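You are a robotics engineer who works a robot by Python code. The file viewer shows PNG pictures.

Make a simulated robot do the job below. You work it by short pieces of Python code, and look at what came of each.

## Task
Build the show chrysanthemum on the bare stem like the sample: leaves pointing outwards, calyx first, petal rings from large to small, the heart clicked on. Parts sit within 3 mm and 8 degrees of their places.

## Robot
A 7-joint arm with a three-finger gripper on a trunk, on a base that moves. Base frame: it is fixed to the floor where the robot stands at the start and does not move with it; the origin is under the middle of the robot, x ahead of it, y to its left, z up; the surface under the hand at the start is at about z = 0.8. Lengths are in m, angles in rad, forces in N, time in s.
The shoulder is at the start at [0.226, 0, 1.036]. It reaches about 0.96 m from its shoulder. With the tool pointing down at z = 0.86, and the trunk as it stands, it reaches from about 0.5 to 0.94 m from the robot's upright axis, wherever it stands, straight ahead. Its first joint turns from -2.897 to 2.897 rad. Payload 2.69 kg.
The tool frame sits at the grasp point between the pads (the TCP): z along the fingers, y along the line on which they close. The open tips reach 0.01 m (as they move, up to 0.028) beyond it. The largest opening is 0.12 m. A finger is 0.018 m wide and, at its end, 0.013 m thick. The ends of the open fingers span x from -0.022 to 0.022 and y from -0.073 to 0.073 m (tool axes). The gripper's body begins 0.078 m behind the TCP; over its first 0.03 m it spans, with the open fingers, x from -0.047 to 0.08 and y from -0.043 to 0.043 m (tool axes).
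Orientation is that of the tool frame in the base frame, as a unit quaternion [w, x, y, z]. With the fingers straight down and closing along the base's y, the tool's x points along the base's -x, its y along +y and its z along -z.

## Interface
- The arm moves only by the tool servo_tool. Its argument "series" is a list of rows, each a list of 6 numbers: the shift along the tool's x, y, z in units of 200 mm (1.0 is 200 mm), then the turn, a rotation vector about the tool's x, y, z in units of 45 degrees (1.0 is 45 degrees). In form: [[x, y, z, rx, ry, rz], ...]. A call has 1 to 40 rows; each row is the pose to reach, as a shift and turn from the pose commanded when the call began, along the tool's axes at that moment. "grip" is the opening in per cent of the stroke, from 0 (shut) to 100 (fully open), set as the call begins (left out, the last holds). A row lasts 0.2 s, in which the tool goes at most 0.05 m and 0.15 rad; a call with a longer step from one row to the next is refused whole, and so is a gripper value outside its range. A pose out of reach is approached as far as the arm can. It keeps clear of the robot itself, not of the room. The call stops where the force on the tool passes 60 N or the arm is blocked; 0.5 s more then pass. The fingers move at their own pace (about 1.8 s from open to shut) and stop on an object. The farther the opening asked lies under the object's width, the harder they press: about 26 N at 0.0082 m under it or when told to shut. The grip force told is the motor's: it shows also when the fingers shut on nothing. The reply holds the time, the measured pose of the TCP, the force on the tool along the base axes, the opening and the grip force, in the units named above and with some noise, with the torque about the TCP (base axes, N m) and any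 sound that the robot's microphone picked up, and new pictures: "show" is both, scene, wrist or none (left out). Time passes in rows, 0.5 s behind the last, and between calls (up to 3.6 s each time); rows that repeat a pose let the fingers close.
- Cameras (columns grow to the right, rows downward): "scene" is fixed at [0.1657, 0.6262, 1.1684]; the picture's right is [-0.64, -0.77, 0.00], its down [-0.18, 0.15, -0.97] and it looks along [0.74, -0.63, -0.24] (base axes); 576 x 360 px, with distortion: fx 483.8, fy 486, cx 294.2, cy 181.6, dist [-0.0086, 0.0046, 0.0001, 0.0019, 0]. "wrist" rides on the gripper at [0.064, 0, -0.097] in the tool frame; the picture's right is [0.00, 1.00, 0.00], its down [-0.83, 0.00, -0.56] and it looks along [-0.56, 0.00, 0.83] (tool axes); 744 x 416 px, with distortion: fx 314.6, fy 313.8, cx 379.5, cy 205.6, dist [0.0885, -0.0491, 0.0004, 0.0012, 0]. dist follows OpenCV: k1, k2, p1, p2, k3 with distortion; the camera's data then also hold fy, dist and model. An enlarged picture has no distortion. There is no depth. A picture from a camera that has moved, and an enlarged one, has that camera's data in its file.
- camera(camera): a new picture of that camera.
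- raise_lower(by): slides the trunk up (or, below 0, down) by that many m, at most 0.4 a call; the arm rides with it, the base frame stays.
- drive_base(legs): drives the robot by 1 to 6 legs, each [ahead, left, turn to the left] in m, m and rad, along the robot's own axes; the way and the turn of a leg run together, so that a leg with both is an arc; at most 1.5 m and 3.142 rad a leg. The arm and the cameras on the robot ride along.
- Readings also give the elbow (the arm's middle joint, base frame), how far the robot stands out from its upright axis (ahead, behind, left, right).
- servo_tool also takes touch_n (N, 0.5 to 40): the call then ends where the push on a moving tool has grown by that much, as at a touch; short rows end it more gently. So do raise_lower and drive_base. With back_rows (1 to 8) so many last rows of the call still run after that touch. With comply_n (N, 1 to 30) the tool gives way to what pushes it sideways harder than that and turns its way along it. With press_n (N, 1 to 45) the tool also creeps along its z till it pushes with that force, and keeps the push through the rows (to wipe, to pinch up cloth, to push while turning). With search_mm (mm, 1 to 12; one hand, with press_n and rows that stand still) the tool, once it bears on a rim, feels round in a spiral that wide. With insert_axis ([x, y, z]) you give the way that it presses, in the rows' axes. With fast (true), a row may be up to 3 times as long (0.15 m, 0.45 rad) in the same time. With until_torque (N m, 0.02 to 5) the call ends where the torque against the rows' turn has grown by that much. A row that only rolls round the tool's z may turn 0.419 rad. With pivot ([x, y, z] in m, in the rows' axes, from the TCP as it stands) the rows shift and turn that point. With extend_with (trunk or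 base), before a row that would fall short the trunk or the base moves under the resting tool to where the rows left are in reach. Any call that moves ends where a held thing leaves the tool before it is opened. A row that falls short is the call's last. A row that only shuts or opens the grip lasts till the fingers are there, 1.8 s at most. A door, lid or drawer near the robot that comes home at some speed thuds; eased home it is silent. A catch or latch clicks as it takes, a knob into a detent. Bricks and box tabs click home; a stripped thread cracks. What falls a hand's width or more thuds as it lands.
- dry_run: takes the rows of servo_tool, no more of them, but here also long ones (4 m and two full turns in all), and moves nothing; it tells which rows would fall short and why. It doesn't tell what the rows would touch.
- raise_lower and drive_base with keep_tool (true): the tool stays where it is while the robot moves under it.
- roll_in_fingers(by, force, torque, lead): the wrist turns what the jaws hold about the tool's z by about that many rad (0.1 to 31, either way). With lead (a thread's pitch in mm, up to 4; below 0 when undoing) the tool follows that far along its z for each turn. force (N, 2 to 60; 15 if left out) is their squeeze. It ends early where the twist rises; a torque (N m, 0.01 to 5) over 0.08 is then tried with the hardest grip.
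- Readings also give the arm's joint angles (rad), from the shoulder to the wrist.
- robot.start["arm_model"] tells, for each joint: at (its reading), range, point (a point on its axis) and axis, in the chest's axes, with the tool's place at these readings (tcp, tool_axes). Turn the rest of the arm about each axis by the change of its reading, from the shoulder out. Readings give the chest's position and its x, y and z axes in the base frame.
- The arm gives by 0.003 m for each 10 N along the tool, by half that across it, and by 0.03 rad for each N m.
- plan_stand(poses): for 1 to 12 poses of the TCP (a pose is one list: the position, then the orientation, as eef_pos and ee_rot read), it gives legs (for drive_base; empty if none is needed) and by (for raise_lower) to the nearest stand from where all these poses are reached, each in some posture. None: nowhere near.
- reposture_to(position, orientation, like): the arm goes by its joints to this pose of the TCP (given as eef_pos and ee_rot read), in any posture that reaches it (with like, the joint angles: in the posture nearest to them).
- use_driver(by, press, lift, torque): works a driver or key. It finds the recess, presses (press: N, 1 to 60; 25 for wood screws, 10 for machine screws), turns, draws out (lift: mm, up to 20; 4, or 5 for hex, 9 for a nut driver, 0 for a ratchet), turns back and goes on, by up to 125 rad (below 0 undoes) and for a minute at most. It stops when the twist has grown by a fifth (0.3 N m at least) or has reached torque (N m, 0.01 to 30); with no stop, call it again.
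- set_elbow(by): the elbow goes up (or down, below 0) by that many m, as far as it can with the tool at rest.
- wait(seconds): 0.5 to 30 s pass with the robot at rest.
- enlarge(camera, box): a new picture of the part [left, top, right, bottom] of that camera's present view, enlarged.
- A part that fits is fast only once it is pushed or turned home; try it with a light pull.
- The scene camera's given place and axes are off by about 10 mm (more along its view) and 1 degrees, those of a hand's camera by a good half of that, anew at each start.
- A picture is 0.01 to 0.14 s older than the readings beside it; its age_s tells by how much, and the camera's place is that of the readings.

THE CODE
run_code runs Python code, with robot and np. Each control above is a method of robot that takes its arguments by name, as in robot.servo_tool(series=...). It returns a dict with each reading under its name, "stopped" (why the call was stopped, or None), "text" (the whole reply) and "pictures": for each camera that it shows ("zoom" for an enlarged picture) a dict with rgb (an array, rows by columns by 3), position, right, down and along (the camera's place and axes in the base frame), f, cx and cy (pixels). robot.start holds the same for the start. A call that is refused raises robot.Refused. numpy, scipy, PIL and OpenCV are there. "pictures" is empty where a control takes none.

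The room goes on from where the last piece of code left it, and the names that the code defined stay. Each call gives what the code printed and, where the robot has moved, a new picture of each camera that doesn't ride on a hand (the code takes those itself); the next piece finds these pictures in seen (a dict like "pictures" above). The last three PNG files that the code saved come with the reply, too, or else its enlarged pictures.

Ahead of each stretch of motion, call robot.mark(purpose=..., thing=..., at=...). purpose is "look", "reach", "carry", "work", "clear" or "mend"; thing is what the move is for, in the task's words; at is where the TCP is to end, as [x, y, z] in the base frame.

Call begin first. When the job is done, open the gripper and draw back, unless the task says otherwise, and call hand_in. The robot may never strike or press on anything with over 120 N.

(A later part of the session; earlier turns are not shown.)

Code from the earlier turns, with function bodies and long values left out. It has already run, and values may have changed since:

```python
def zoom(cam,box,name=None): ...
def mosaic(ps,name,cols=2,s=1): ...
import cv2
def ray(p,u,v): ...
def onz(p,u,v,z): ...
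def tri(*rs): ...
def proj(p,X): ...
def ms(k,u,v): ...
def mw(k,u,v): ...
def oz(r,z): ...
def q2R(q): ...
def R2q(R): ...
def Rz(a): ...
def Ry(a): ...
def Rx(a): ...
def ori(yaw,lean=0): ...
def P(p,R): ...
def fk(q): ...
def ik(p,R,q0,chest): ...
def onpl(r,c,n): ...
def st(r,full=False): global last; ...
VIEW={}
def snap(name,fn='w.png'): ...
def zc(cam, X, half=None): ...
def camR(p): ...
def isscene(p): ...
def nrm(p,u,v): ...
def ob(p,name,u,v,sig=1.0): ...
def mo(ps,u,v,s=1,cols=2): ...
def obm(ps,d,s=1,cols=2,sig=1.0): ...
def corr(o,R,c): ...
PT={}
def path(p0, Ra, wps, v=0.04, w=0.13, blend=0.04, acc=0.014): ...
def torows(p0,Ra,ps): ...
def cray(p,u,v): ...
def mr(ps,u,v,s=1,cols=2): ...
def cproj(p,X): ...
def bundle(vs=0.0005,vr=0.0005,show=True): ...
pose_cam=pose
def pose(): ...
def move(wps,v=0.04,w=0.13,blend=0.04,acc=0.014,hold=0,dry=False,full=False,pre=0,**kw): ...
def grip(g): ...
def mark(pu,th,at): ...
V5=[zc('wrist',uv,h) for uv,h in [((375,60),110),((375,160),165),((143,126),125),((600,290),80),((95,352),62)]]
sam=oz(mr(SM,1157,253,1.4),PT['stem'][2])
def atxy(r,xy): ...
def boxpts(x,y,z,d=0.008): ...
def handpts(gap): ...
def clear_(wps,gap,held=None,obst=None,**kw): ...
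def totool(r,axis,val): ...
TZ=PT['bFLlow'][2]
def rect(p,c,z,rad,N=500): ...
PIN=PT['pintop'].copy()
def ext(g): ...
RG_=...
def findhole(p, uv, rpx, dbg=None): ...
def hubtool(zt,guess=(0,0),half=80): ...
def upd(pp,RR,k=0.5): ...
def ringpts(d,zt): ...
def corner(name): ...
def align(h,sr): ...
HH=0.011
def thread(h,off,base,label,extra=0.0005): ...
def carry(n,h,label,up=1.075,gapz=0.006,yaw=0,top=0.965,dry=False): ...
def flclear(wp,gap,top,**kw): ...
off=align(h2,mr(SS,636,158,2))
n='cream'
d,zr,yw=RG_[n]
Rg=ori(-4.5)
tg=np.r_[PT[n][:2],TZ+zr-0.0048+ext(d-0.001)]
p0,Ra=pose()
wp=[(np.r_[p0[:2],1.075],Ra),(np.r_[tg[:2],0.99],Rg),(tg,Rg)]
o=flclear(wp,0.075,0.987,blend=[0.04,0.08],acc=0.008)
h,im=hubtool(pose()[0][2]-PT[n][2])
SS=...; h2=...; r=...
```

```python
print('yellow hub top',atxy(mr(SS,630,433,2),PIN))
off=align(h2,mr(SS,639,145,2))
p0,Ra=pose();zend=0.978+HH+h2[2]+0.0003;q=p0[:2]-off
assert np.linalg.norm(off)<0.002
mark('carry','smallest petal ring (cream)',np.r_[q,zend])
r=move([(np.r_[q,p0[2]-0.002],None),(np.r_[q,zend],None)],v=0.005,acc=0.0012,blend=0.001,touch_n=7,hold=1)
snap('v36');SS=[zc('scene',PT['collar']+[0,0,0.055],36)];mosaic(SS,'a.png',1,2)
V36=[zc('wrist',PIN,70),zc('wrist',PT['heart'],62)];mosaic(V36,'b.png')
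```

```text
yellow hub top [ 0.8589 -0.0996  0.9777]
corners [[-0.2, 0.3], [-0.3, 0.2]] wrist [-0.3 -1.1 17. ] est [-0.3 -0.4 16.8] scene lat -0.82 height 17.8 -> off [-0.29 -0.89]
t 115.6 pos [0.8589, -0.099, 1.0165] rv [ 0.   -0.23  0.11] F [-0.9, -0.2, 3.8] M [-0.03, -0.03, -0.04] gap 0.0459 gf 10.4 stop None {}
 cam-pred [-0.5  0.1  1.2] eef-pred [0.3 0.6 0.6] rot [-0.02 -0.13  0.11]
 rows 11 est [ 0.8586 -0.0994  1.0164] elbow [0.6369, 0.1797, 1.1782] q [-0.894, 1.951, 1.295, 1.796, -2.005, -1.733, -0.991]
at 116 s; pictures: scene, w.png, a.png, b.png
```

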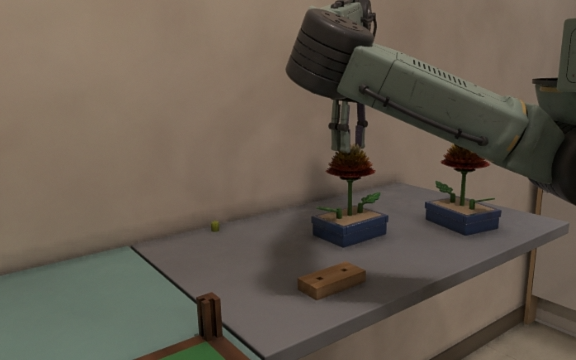

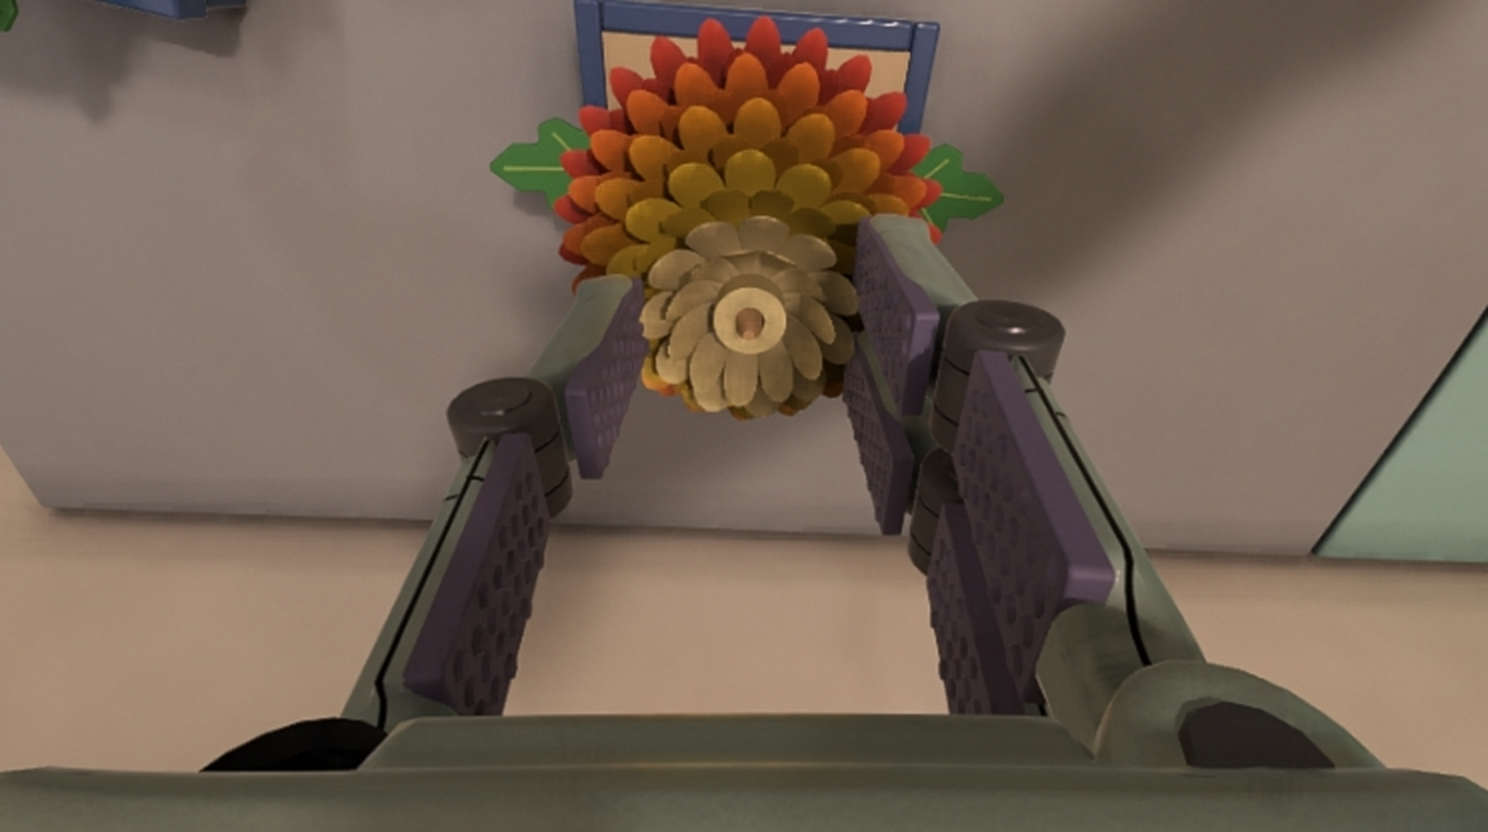

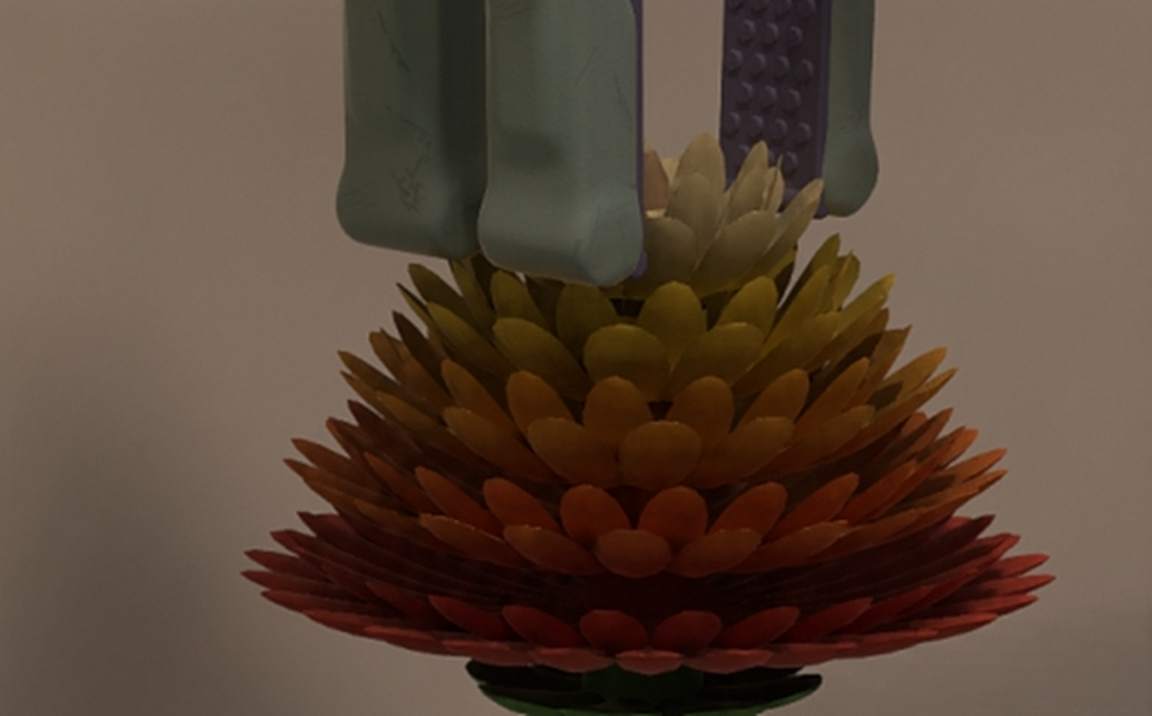

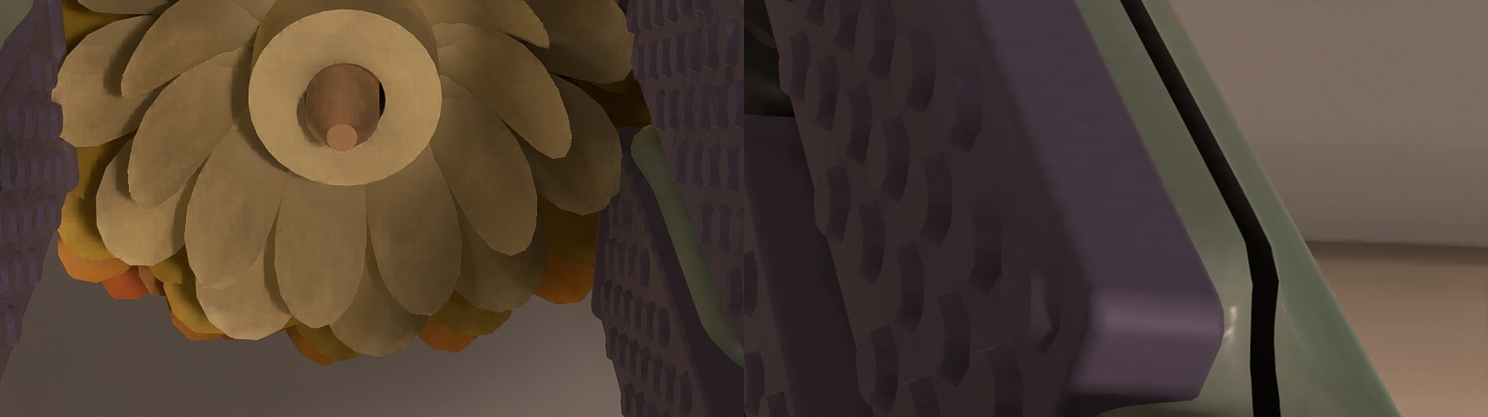

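```python
for uv in [(162,840),(210,1040),(256,1222)]: print('edge',oz(mr(V5,*uv),TZ))
w=VIEW['v36']['w']
for uv in [(45,505),(500,520),(750,529),(1160,546),(1311,554)]: print('edge2',oz(cray(w,uv[0]/2,uv[1]/2),TZ))
w=VIEW['v10']['w']
for uv in [(150,268),(340,280),(530,292)]: print('floor line',oz(cray(w,uv[0]/2,uv[1]/2),0))
print('heart',PT['heart'])
zh=zc('scene',PT['heart']-[0,0,0.01],16);zs=zc('scene',[sam[0],sam[1],1.0],20)
mosaic([zh,zs],'a.png',2,1.4)
for uv in [(706,133),(692,172),(762,142),(781,166),(822,180)]: print(atxy(mr(SS,*uv,2),PIN))
```

```text
edge [1.1184 0.0759 0.7986]
edge [1.1204 0.1071 0.7986]
edge [1.122  0.1371 0.7986]
edge2 [ 1.0857 -0.558   0.7986]
edge2 [ 1.0999 -0.2692  0.7986]
edge2 [ 1.109  -0.1001  0.7986]
edge2 [1.1211 0.1829 0.7986]
edge2 [1.1271 0.2867 0.7986]
floor line [ 1.0317 -1.4407  0.    ]
floor line [ 1.0504 -1.1537  0.    ]
floor line [ 1.0682 -0.8579  0.    ]
heart [1.0864 0.104  0.8184]
[ 0.8534 -0.1048  1.0008]
[ 0.8547 -0.1036  0.9956]
[ 0.848  -0.1097  0.9997]
[ 0.8461 -0.1113  0.9965]
[ 0.842  -0.1148  0.9947]
at 116 s; pictures: a.png
```

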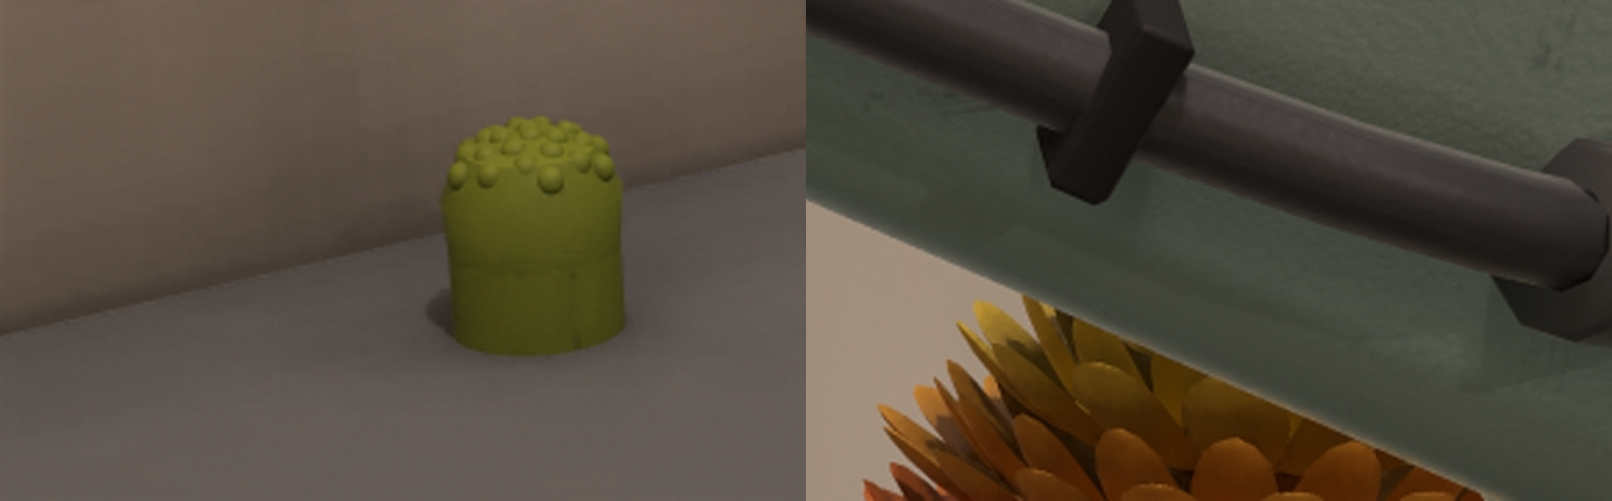

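```python
nw=Rz(-3.05)@[1,0,0];tw=Rz(-3.05)@[0,1,0];e0=np.array([1.120,0.104,0])
def wallimg(p,dd,y0,y1,z0,z1,res=0.001):
    ys=np.arange(y0,y1,res);zs=np.arange(z1,z0,-res);Y,Zz=np.meshgrid(ys,zs)
    W=e0+dd*nw+np.outer(Y.ravel()-0.104,tw)+np.outer(Zz.ravel(),[0,0,1])
    uv=cproj(p,W).astype(np.float32).reshape(len(zs),len(ys),2)
    return cv2.remap(p['rgb'],uv[...,0],uv[...,1],cv2.INTER_LINEAR)
def hp(im,s1=2,s2=12):
    g=np.log(im.astype(np.float32).mean(2)+1);return cv2.GaussianBlur(g,(0,0),s1)-cv2.GaussianBlur(g,(0,0),s2)
zw=zoom('scene',[60,100,330,250]);zw2=zoom('scene',[372,165,436,205]);zw3=zc('wrist',(30,250),40);zw4=zc('wrist',(660,280),80)
ims=[]
for p in [zw,VIEW['v36']['w'],VIEW['v21']['w'],VIEW['v25']['w']]:
    im=wallimg(p,0,-0.3,0.4,0.78,1.05);ims+= [im,np.repeat(np.clip(hp(im)*6000+128,0,255).astype(np.uint8)[...,None],3,2)]
mosaic(ims,'a.png')
mosaic([zw2,zw3,zw4,VIEW['v10']['w']['rgb'][100:360,200:420].repeat(2,0).repeat(2,1)],'b.png')
```

```text
at 116 s; pictures: a.png, b.png
```

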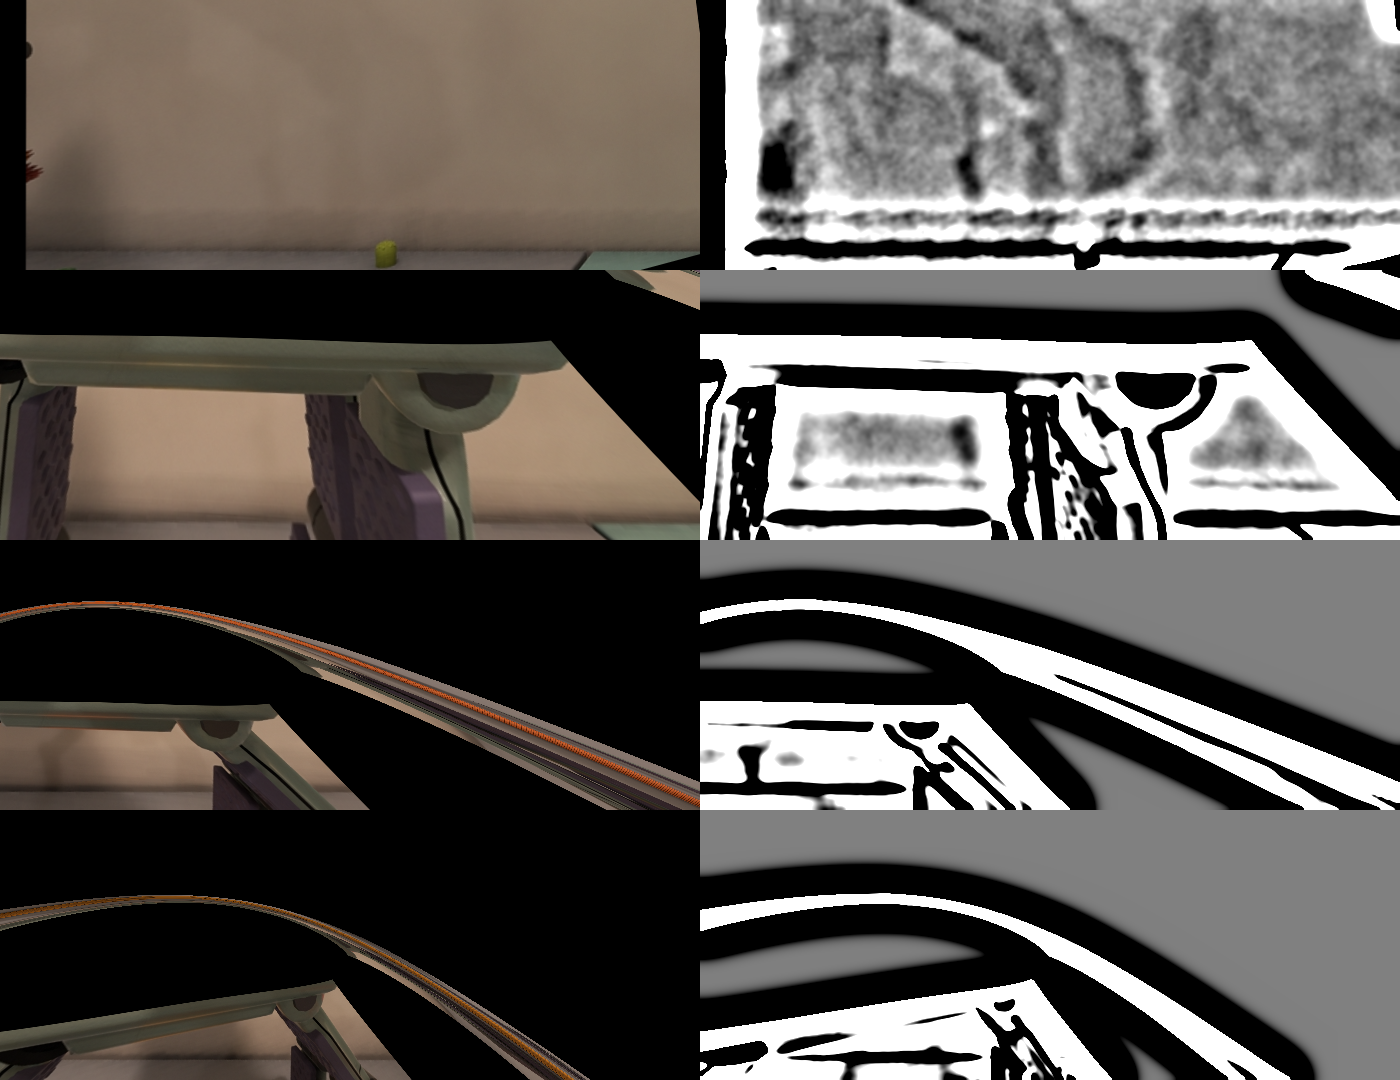

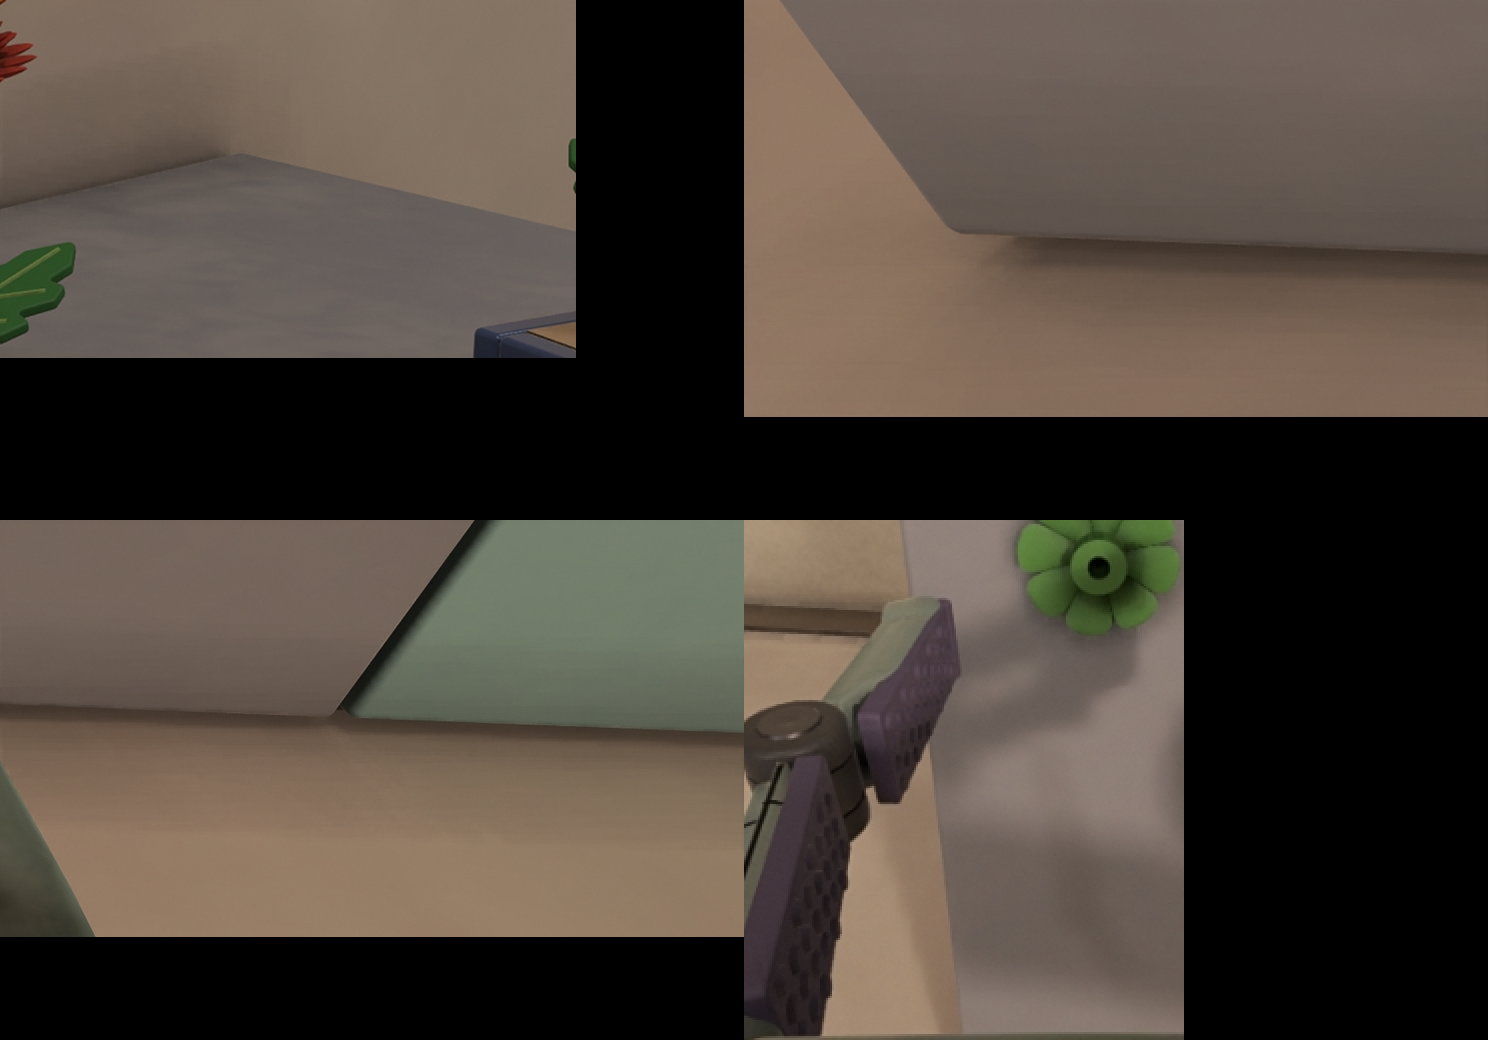

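```python
p0,Ra=pose()
print('thumb tip z',atxy(mr(SS,822,217,2),p0+Ra@[0.009,-0.024,0]),p0[2]-ext(0.046))
mark('clear','smallest petal ring (cream)',p0);grip(48)
Vc=zc('wrist',PIN,90)
RH=ori(-3,-11);print(RH[:,2])
gH=np.r_[PT['heart'][:2],TZ+0.0125];tH=gH-0.025*RH[:,2];print(tH)
pre=tH+[-0.012,0,0.035]
p0,Ra=pose()
wp=[(np.r_[p0[:2],1.08],Ra),(pre+[-0.025,0,0.13],RH),(pre,RH)]
o=flclear(wp,0.058,1.0,blend=[0.04,0.08],acc=0.008);assert min(o[3:])>0.02
H=handpts(0.058);print('wall',[round(float(0.002-((H@B_.T+a_-e0)@nw).max()),3) for a_,B_ in path(p0,Ra,wp+[(tH,RH)],blend=[0.04,0.08,0.001],acc=0.008)])
move(wp+[(tH,RH)],dry=True)
mark('reach','heart',tH)
r=move(wp,blend=[0.04,0.08],acc=0.008,hold=1)
snap('v37');V37=[zc('wrist',PT['heart'],62),zoom('scene',[150,80,290,240])];mosaic(V37,'a.png',2,1.1)
mosaic([rect(Vc,PIN,0.998,0.024)],'b.png',1)
```

```text
thumb tip z [ 0.8497 -0.1234  0.9878] 0.9882488336793669
t 116.4 pos [0.8597, -0.1003, 1.0156] rv [ 0.   -0.23  0.11] F [-0.5, -0.6, 0.0] M [-0.02, 0.01, 0.01] gap 0.0572 gf 0.1 stop None {}
 cam-pred [ 1.6 -0.2 -1.4] eef-pred [ 1.1 -0.9 -0.8] rot [ 0.05 -0.08 -0.01]
[ 0.1905 -0.01   -0.9816]
[1.0817 0.1042 0.8356]
[0.0, 0.004, 0.023, 0.043, 0.038, 0.027, 0.031, 0.061, 0.094, 0.127, 0.143, 0.151, 0.154, 0.154, 0.154, 0.155, 0.155]
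wall [0.203, 0.203, 0.202, 0.191, 0.171, 0.149, 0.127, 0.106, 0.084, 0.063, 0.045, 0.034, 0.027, 0.021, 0.015, 0.011, 0.009]
15 every row is in reach
t 120.4 pos [1.07, 0.1043, 0.8693] rv [ -0.11 -10.9   -3.44] F [0.2, -0.6, 0.5] M [-0.05, 0.01, 0.0] gap 0.0572 gf 0.0 stop None {}
 cam-pred [-0.5 -0.8  0.4] eef-pred [ 0.3  0.1 -1.3] rot [ 0.23  0.1  -0.39]
 rows 18 est [1.0696 0.104  0.8704] elbow [0.6729, 0.1818, 1.0686] q [-0.829, 1.656, 1.518, 1.138, -1.576, -1.47, -0.253]
at 120 s; pictures: scene, w.png, a.png, b.png
```

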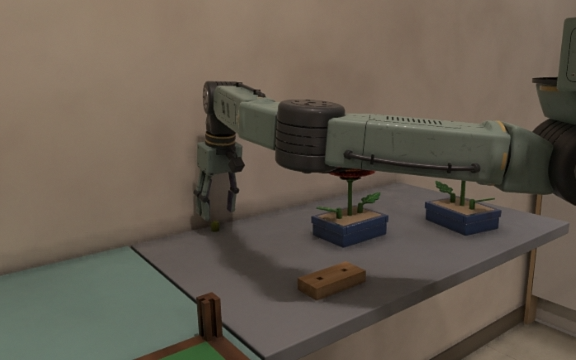

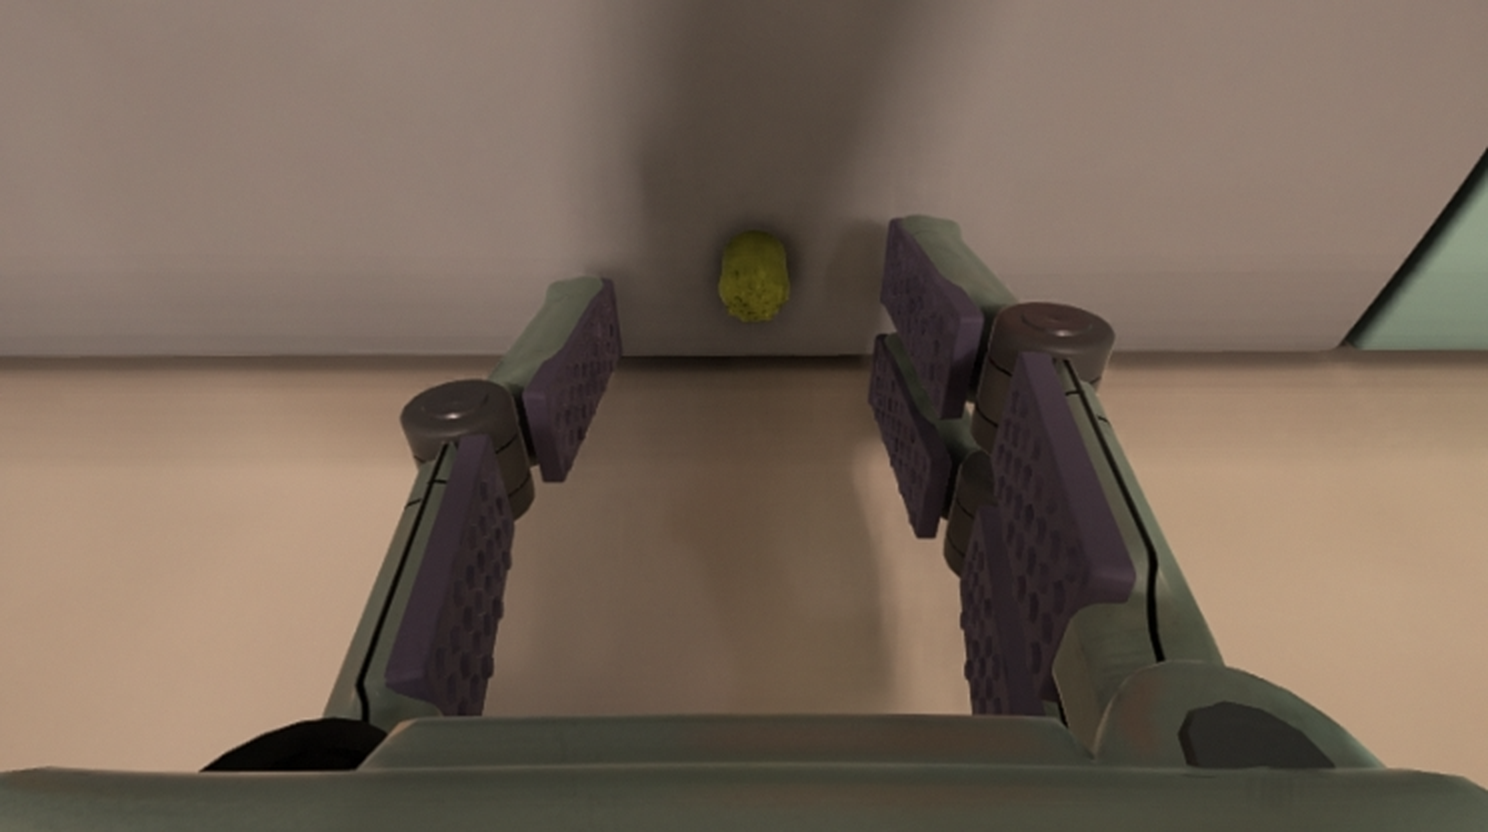

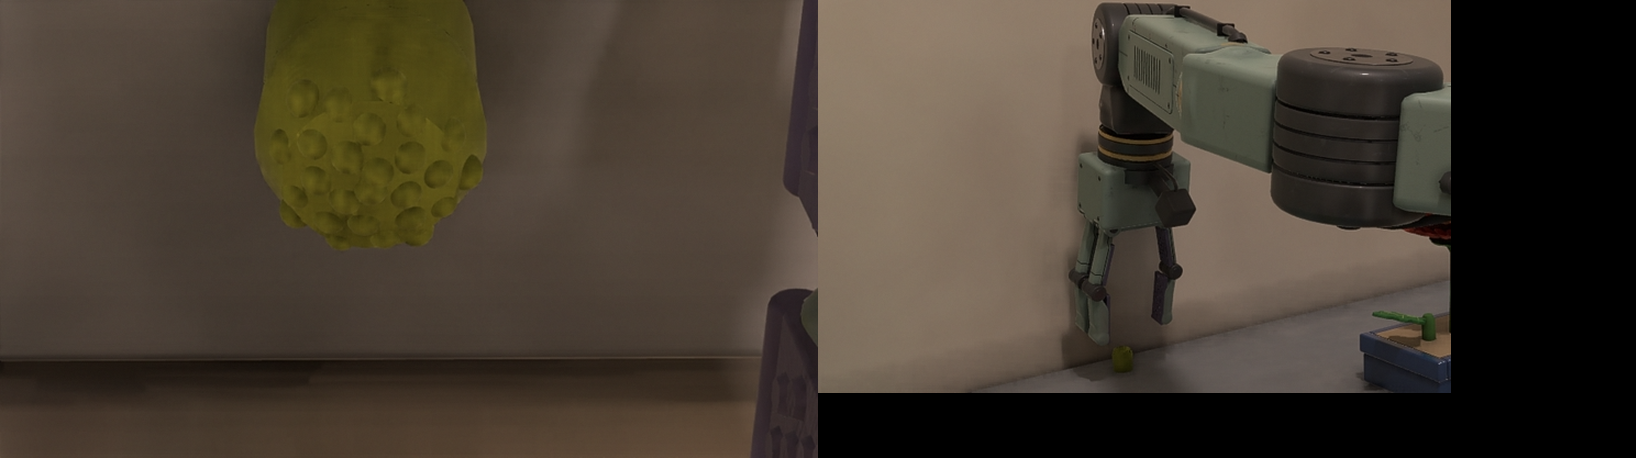

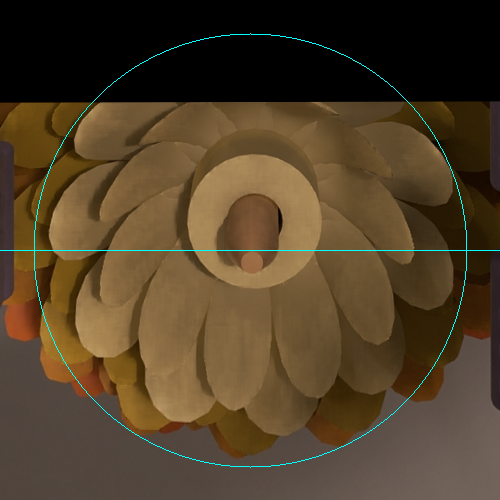

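```python
X1=oz(mr(V37,370.5,133,1.1),TZ+0.013);X2=tri(mr(V37,370.5,133,1.1),mr([zh],532.5,193,1.4));X3=tri(mr(V37,370,172,1.1),mr([zh],531,143,1.4));print(X1,X2,X3,oz(mr([zh],538,323,1.4),TZ))
p0,Ra=pose();pc,Rc=pose_cam()
Xh=p0+Ra@Rc.T@(X1-pc);print(Xh)
gH=np.r_[(Xh[:2]+PT['heart'][:2])/2,TZ+0.0125];tH=gH-0.025*RH[:,2];print(tH)
r=move([(tH+[-0.002,0,0.012],RH),(tH,RH)],v=0.005,acc=0.002,blend=0.006,grip=24,touch_n=4)
V38=[zc('wrist',(375,160),100),zc('scene',PT['heart'],24)];mosaic(V38,'a.png',2,1.1)
```

```text
[1.0873 0.104  0.8116] (array([1.0863, 0.104 , 0.813 ]), [0.0001, 0.0001]) (array([1.0863, 0.1039, 0.8185]), [0.0002, 0.0002]) [1.0863 0.1042 0.7986]
[1.0879 0.1046 0.8109]
[1.0824 0.1045 0.8356]
t 122.6 pos [1.0847, 0.1043, 0.8359] rv [  0.   -10.91  -2.87] F [0.5, -0.5, 0.0] M [0.0, 0.01, -0.01] gap 0.0292 gf 0.0 stop None {}
 cam-pred [ 0.7 -0.4  0.1] eef-pred [ 2.3 -0.2  0.3] rot [0.22 0.15 0.14]
 rows 10 est [1.0832 0.1044 0.8357] elbow [0.6839, 0.1687, 1.0494] q [-0.787, 1.602, 1.536, 1.068, -1.536, -1.433, -0.234]
at 123 s; pictures: scene, a.png
```

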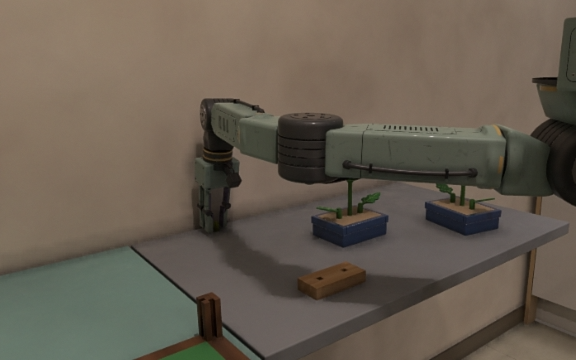

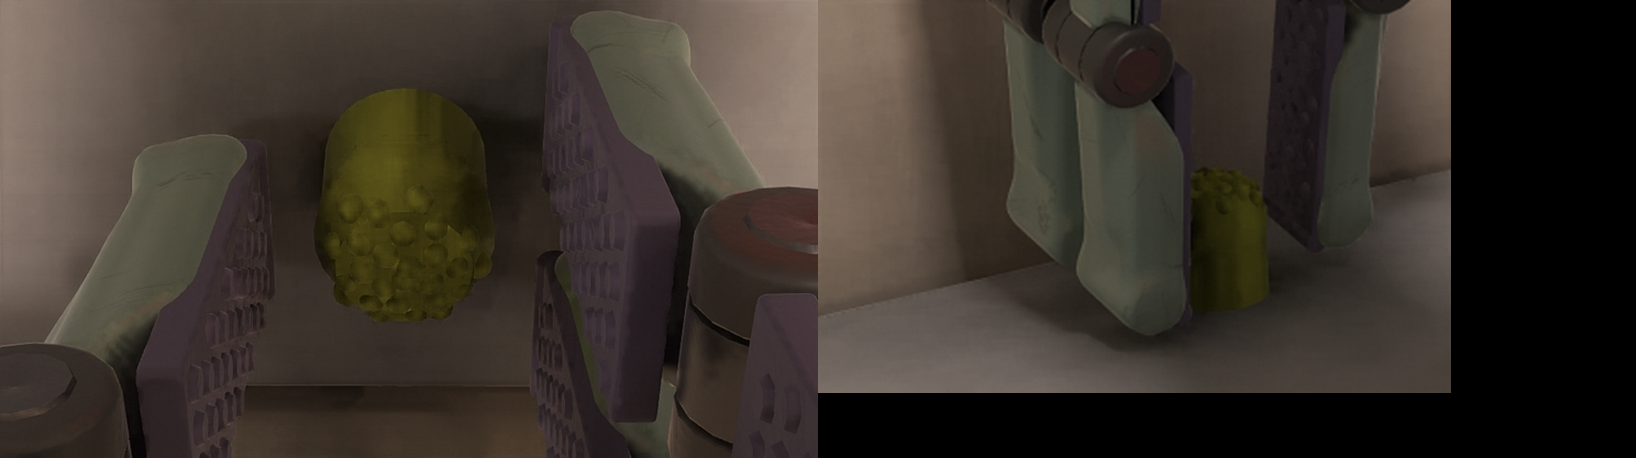

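```python
pHb,RHb=pose_cam()
r=grip(0)
pHg,RHg=pose()
V39=[zc('wrist',(375,160),100),zc('scene',PT['heart'],24)]
def br(p,g=2.0): return np.clip(p['rgb']*g,0,255).astype(np.uint8)
mosaic([br(p) for p in V38+V39],'a.png',2,1.1)
```

```text
t 123.4 pos [1.0847, 0.1043, 0.8359] rv [  0.   -10.91  -2.87] F [-0.7, -0.4, 0.3] M [0.02, -0.02, 0.0] gap 0.0183 gf 25.3 stop None {}
 cam-pred [-0.  -0.3  0. ] eef-pred [ 1.5 -0.1  0.2] rot [0.15 0.1  0.1 ]
at 123 s; pictures: scene, a.png
```

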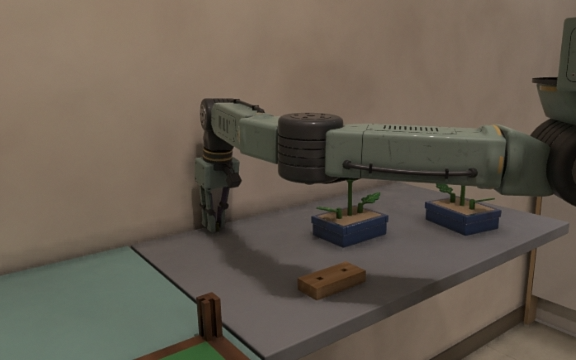

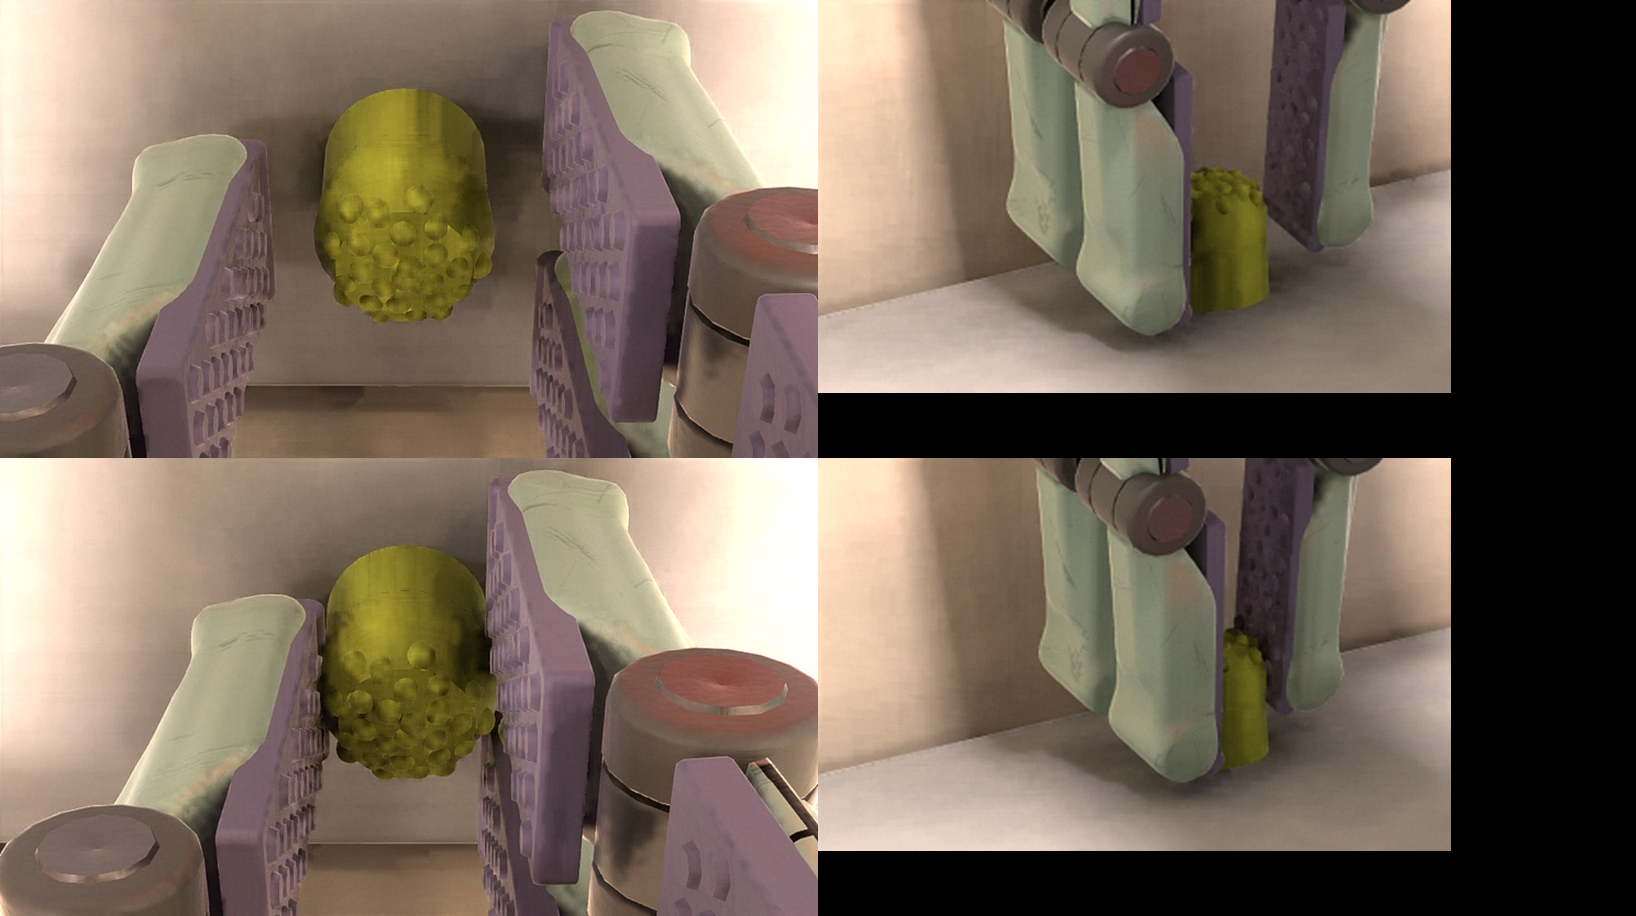

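```python
M4=V38+V39;pc,Rc=pose_cam();p0,Ra=pose();dz=pc[2]-p0[2]
near=oz(mr(M4,407.5,545,1.1),TZ+dz);l_=oz(mr(M4,328,607,1.1),TZ+dz);r_=oz(mr(M4,487,607,1.1),TZ+dz);rad=np.linalg.norm(l_-r_)/2
b1=near+rad*nw;b2=oz(mr(M4,408,693,1.1),TZ+dz+0.0145);b3=oz(mr(M4,408,724,1.1),TZ+dz+0.0199);print(rad,b1,b2,b3)
hb=Rc.T@(np.r_[np.mean([b1,b2,b3],0)[:2],TZ+dz]-pc);print(hb)
RHp=Ra.copy();tP=PIN+[0,0,0.006]-RHp@hb;print(tP)
wp=[(np.r_[p0[0]-0.035,p0[1],1.08],Ra),(np.r_[tP[:2],1.08],RHp),(tP,RHp)]
clear_(wp,0.018,hb[None],obst=dict(fl=(PIN,0.054,0.998)),blend=[0.11,0.05],acc=0.007)
mark('carry','heart',tP)
r=move(wp,blend=[0.11,0.05],acc=0.007,hold=1)
snap('v40');SS=[zc('scene',PIN+[0,0,0.004],24)];mosaic(SS,'a.png',1,2);V40=[zc('wrist',(375,160),100)];mosaic(V40,'b.png',1,1.1)
```

```text
0.00893915592339823 [1.0865 0.1043 0.7986] [1.0866 0.1044 0.8131] [1.0865 0.1045 0.8185]
[0.0037 0.0004 0.0371]
[ 0.8555 -0.0999  1.0413]
clearance {'pin': (np.float64(0.004), 18), 'sam': (np.float64(0.192), 18), 'samtop': (np.float64(0.199), 18), 'fl': (np.float64(0.006), 18)} of 19
t 127.5 pos [0.8546, -0.099, 1.042] rv [  0.   -10.91  -2.87] F [0.0, -0.2, -0.9] M [0.02, -0.02, -0.01] gap 0.0183 gf 25.5 stop None {}
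 cam-pred [-0.5  0.1  1.3] eef-pred [-0.9  0.9  0.7] rot [0.07 0.09 0.06]
 rows 20 est [ 0.8551 -0.0996  1.0418] elbow [0.6231, 0.1968, 1.1735] q [-0.962, 1.925, 1.164, 1.922, -1.89, -1.705, -1.011]
at 128 s; pictures: scene, w.png, a.png, b.png
```

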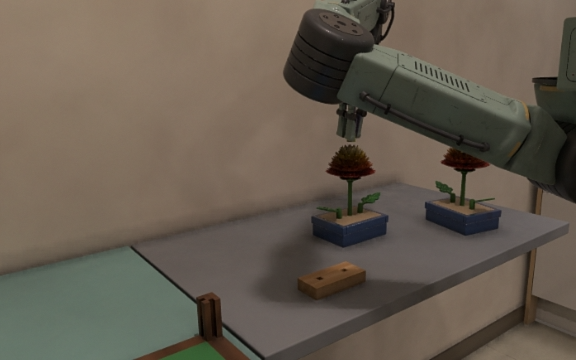

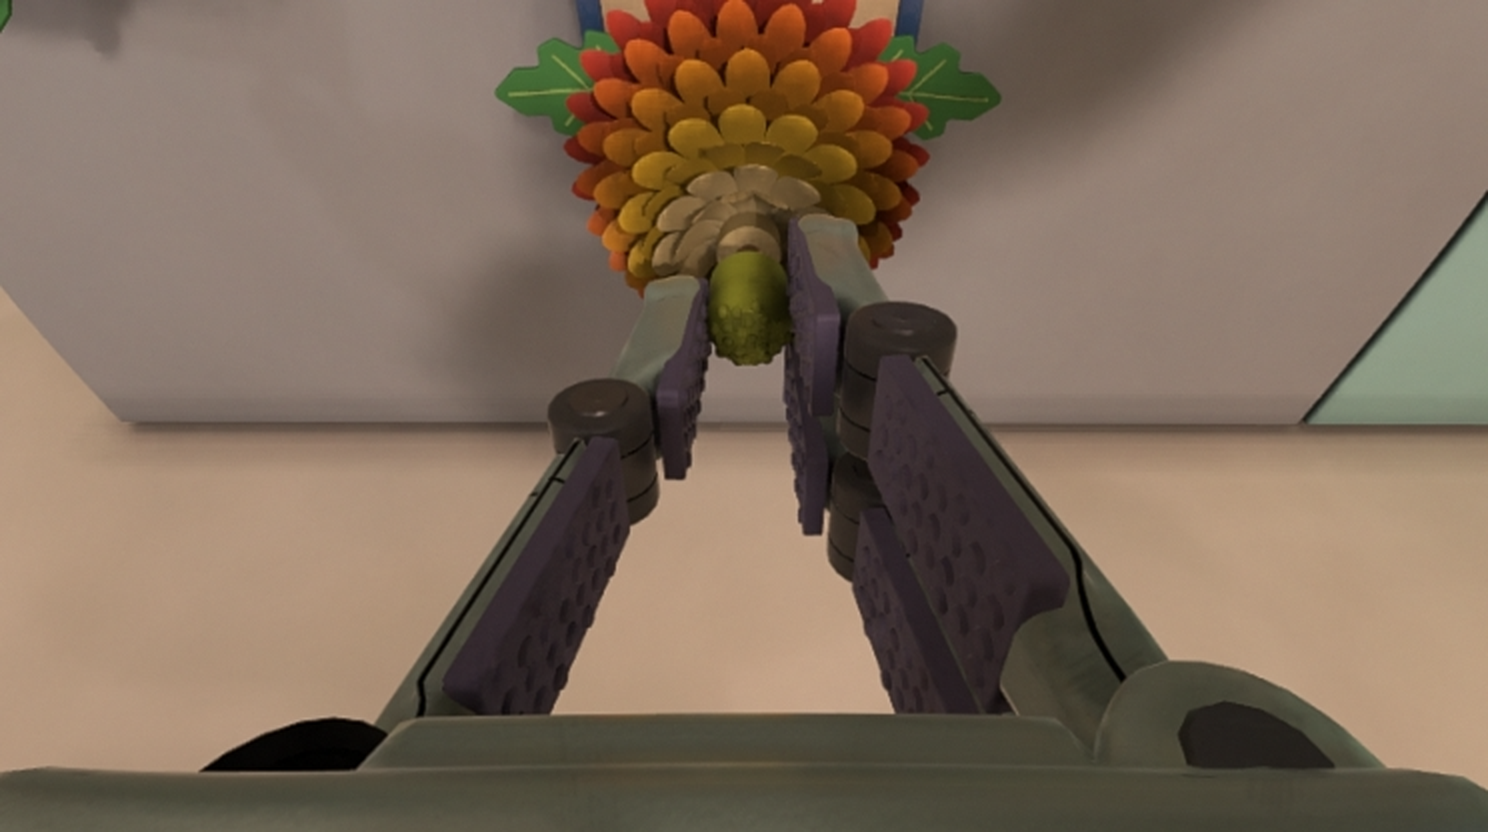

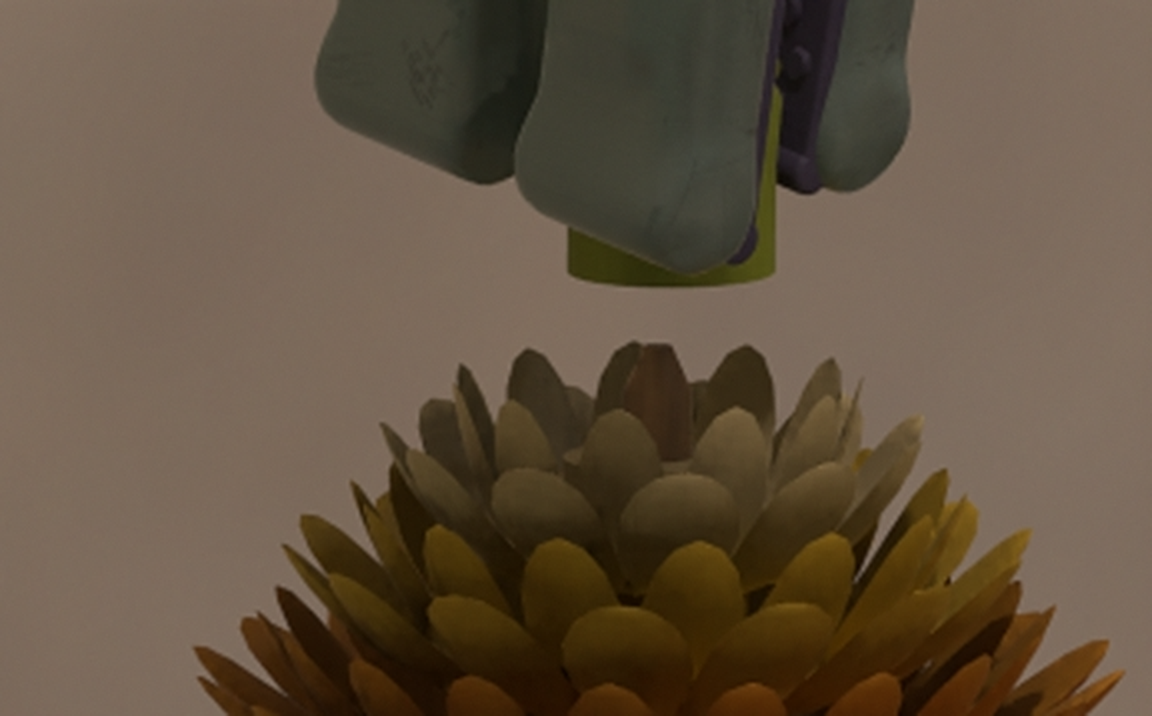

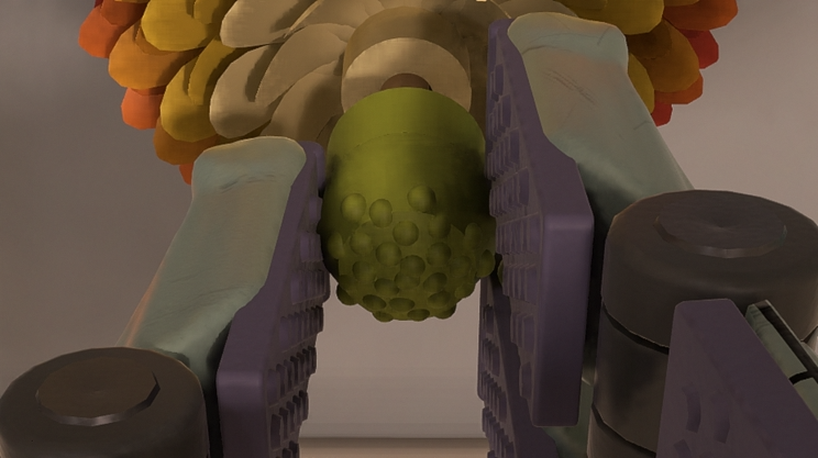

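```python
pc,Rc=pose_cam();p0,Ra=pose()
sb=atxy(mr(SS,671.5,271,2),PIN);sp=atxy(mr(SS,657.5,345,2),PIN);sh_=atxy(mr(SS,656,456,2),PIN);print(sb,sp,sh_,(sb-sp)*1000)
B=pc+Rc@hb;zh_=B[2]-(sb[2]-0.9888)
pw=oz(mr(V40,406,73,1.1),zh_)+0.0031*nw;pw2=oz(mr(V40,407,39,1.1),zh_)+0.008*nw
print('wrist',(B-pw)*1000,(B-pw2)*1000,'est',(p0+Ra@hb-PIN)*1000)
print('petal tips',atxy(mr(SS,461,366,2),PIN),atxy(mr(SS,861,381,2),PIN))
```

```text
[ 0.8582 -0.1003  1.0049] [ 0.859  -0.0995  0.9984] [ 0.859  -0.0995  0.9885] [-0.8321 -0.7838  6.5428]
wrist [-1.5309  0.4359 16.1208] [-1.955   0.3264 16.1208] est [-0.3727  0.2633  6.4862]
petal tips [ 0.8712 -0.0876  0.9965] [ 0.8459 -0.1115  0.9953]
at 128 s; pictures: none, as the robot has not moved
```

```python
p0,Ra=pose();q=p0[:2]+[0.0018,-0.0003];zseat=p0[2]-0.0162
mark('work','heart',np.r_[q,zseat])
r=move([(np.r_[q,p0[2]-0.002],None),(np.r_[q,zseat-0.002],None)],v=0.0025,acc=0.001,blend=0.001,touch_n=12,hold=2,full=True)
SS=[zc('scene',PIN+[0,0,0.004],24)];mosaic(SS,'a.png',1,2);V41=[zc('wrist',(375,160),100)];mosaic(V41,'b.png',1,1.1)
```

```text
time_s: 130.3
eef_pos: [0.8557, -0.1001, 1.0274]
ee_rot: [0.095, 0.025, 0.995, 0.0]
contact_force: [-1.0, 0.2, 2.4]
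moment: [0.03, 0.05, -0.01]
finger_gap: 0.0183
gripper_force: 25.8
joint angles: [-0.958, 1.904, 1.185, 1.941, -1.864, -1.693, -1.019]
elbow: [0.6276, 0.1983, 1.1665]
joints allow a turn about the tool's z of: [4.014, -2.094]
trunk travel left (down, up): [-0.614, -0.001]
robot x, y, heading: [0.1826, -0.0591, 0.001]
stands out: [0.707, 0.306, 0.322, 0.306]
chest position: [0.3053, -0.0604, 1.0373]
chest axes: [[1.0, 0.0016, 0.0002], [-0.0016, 1.0, 0.0], [-0.0002, 0.0, 1.0]]
stopped in row 11: the force on the tool changed by as much as was asked; the commanded pose now lies on the row's line, as far along as the tool got
 cam-pred [-0.6  1.4  5. ] eef-pred [-1.2 -0.2  3.8] rot [0.1  0.03 0.07]
 rows 12 est [ 0.856  -0.0993  1.028 ] elbow [0.6276, 0.1983, 1.1665] q [-0.958, 1.904, 1.185, 1.941, -1.864, -1.693, -1.019]
at 130 s; pictures: scene, a.png, b.png
```

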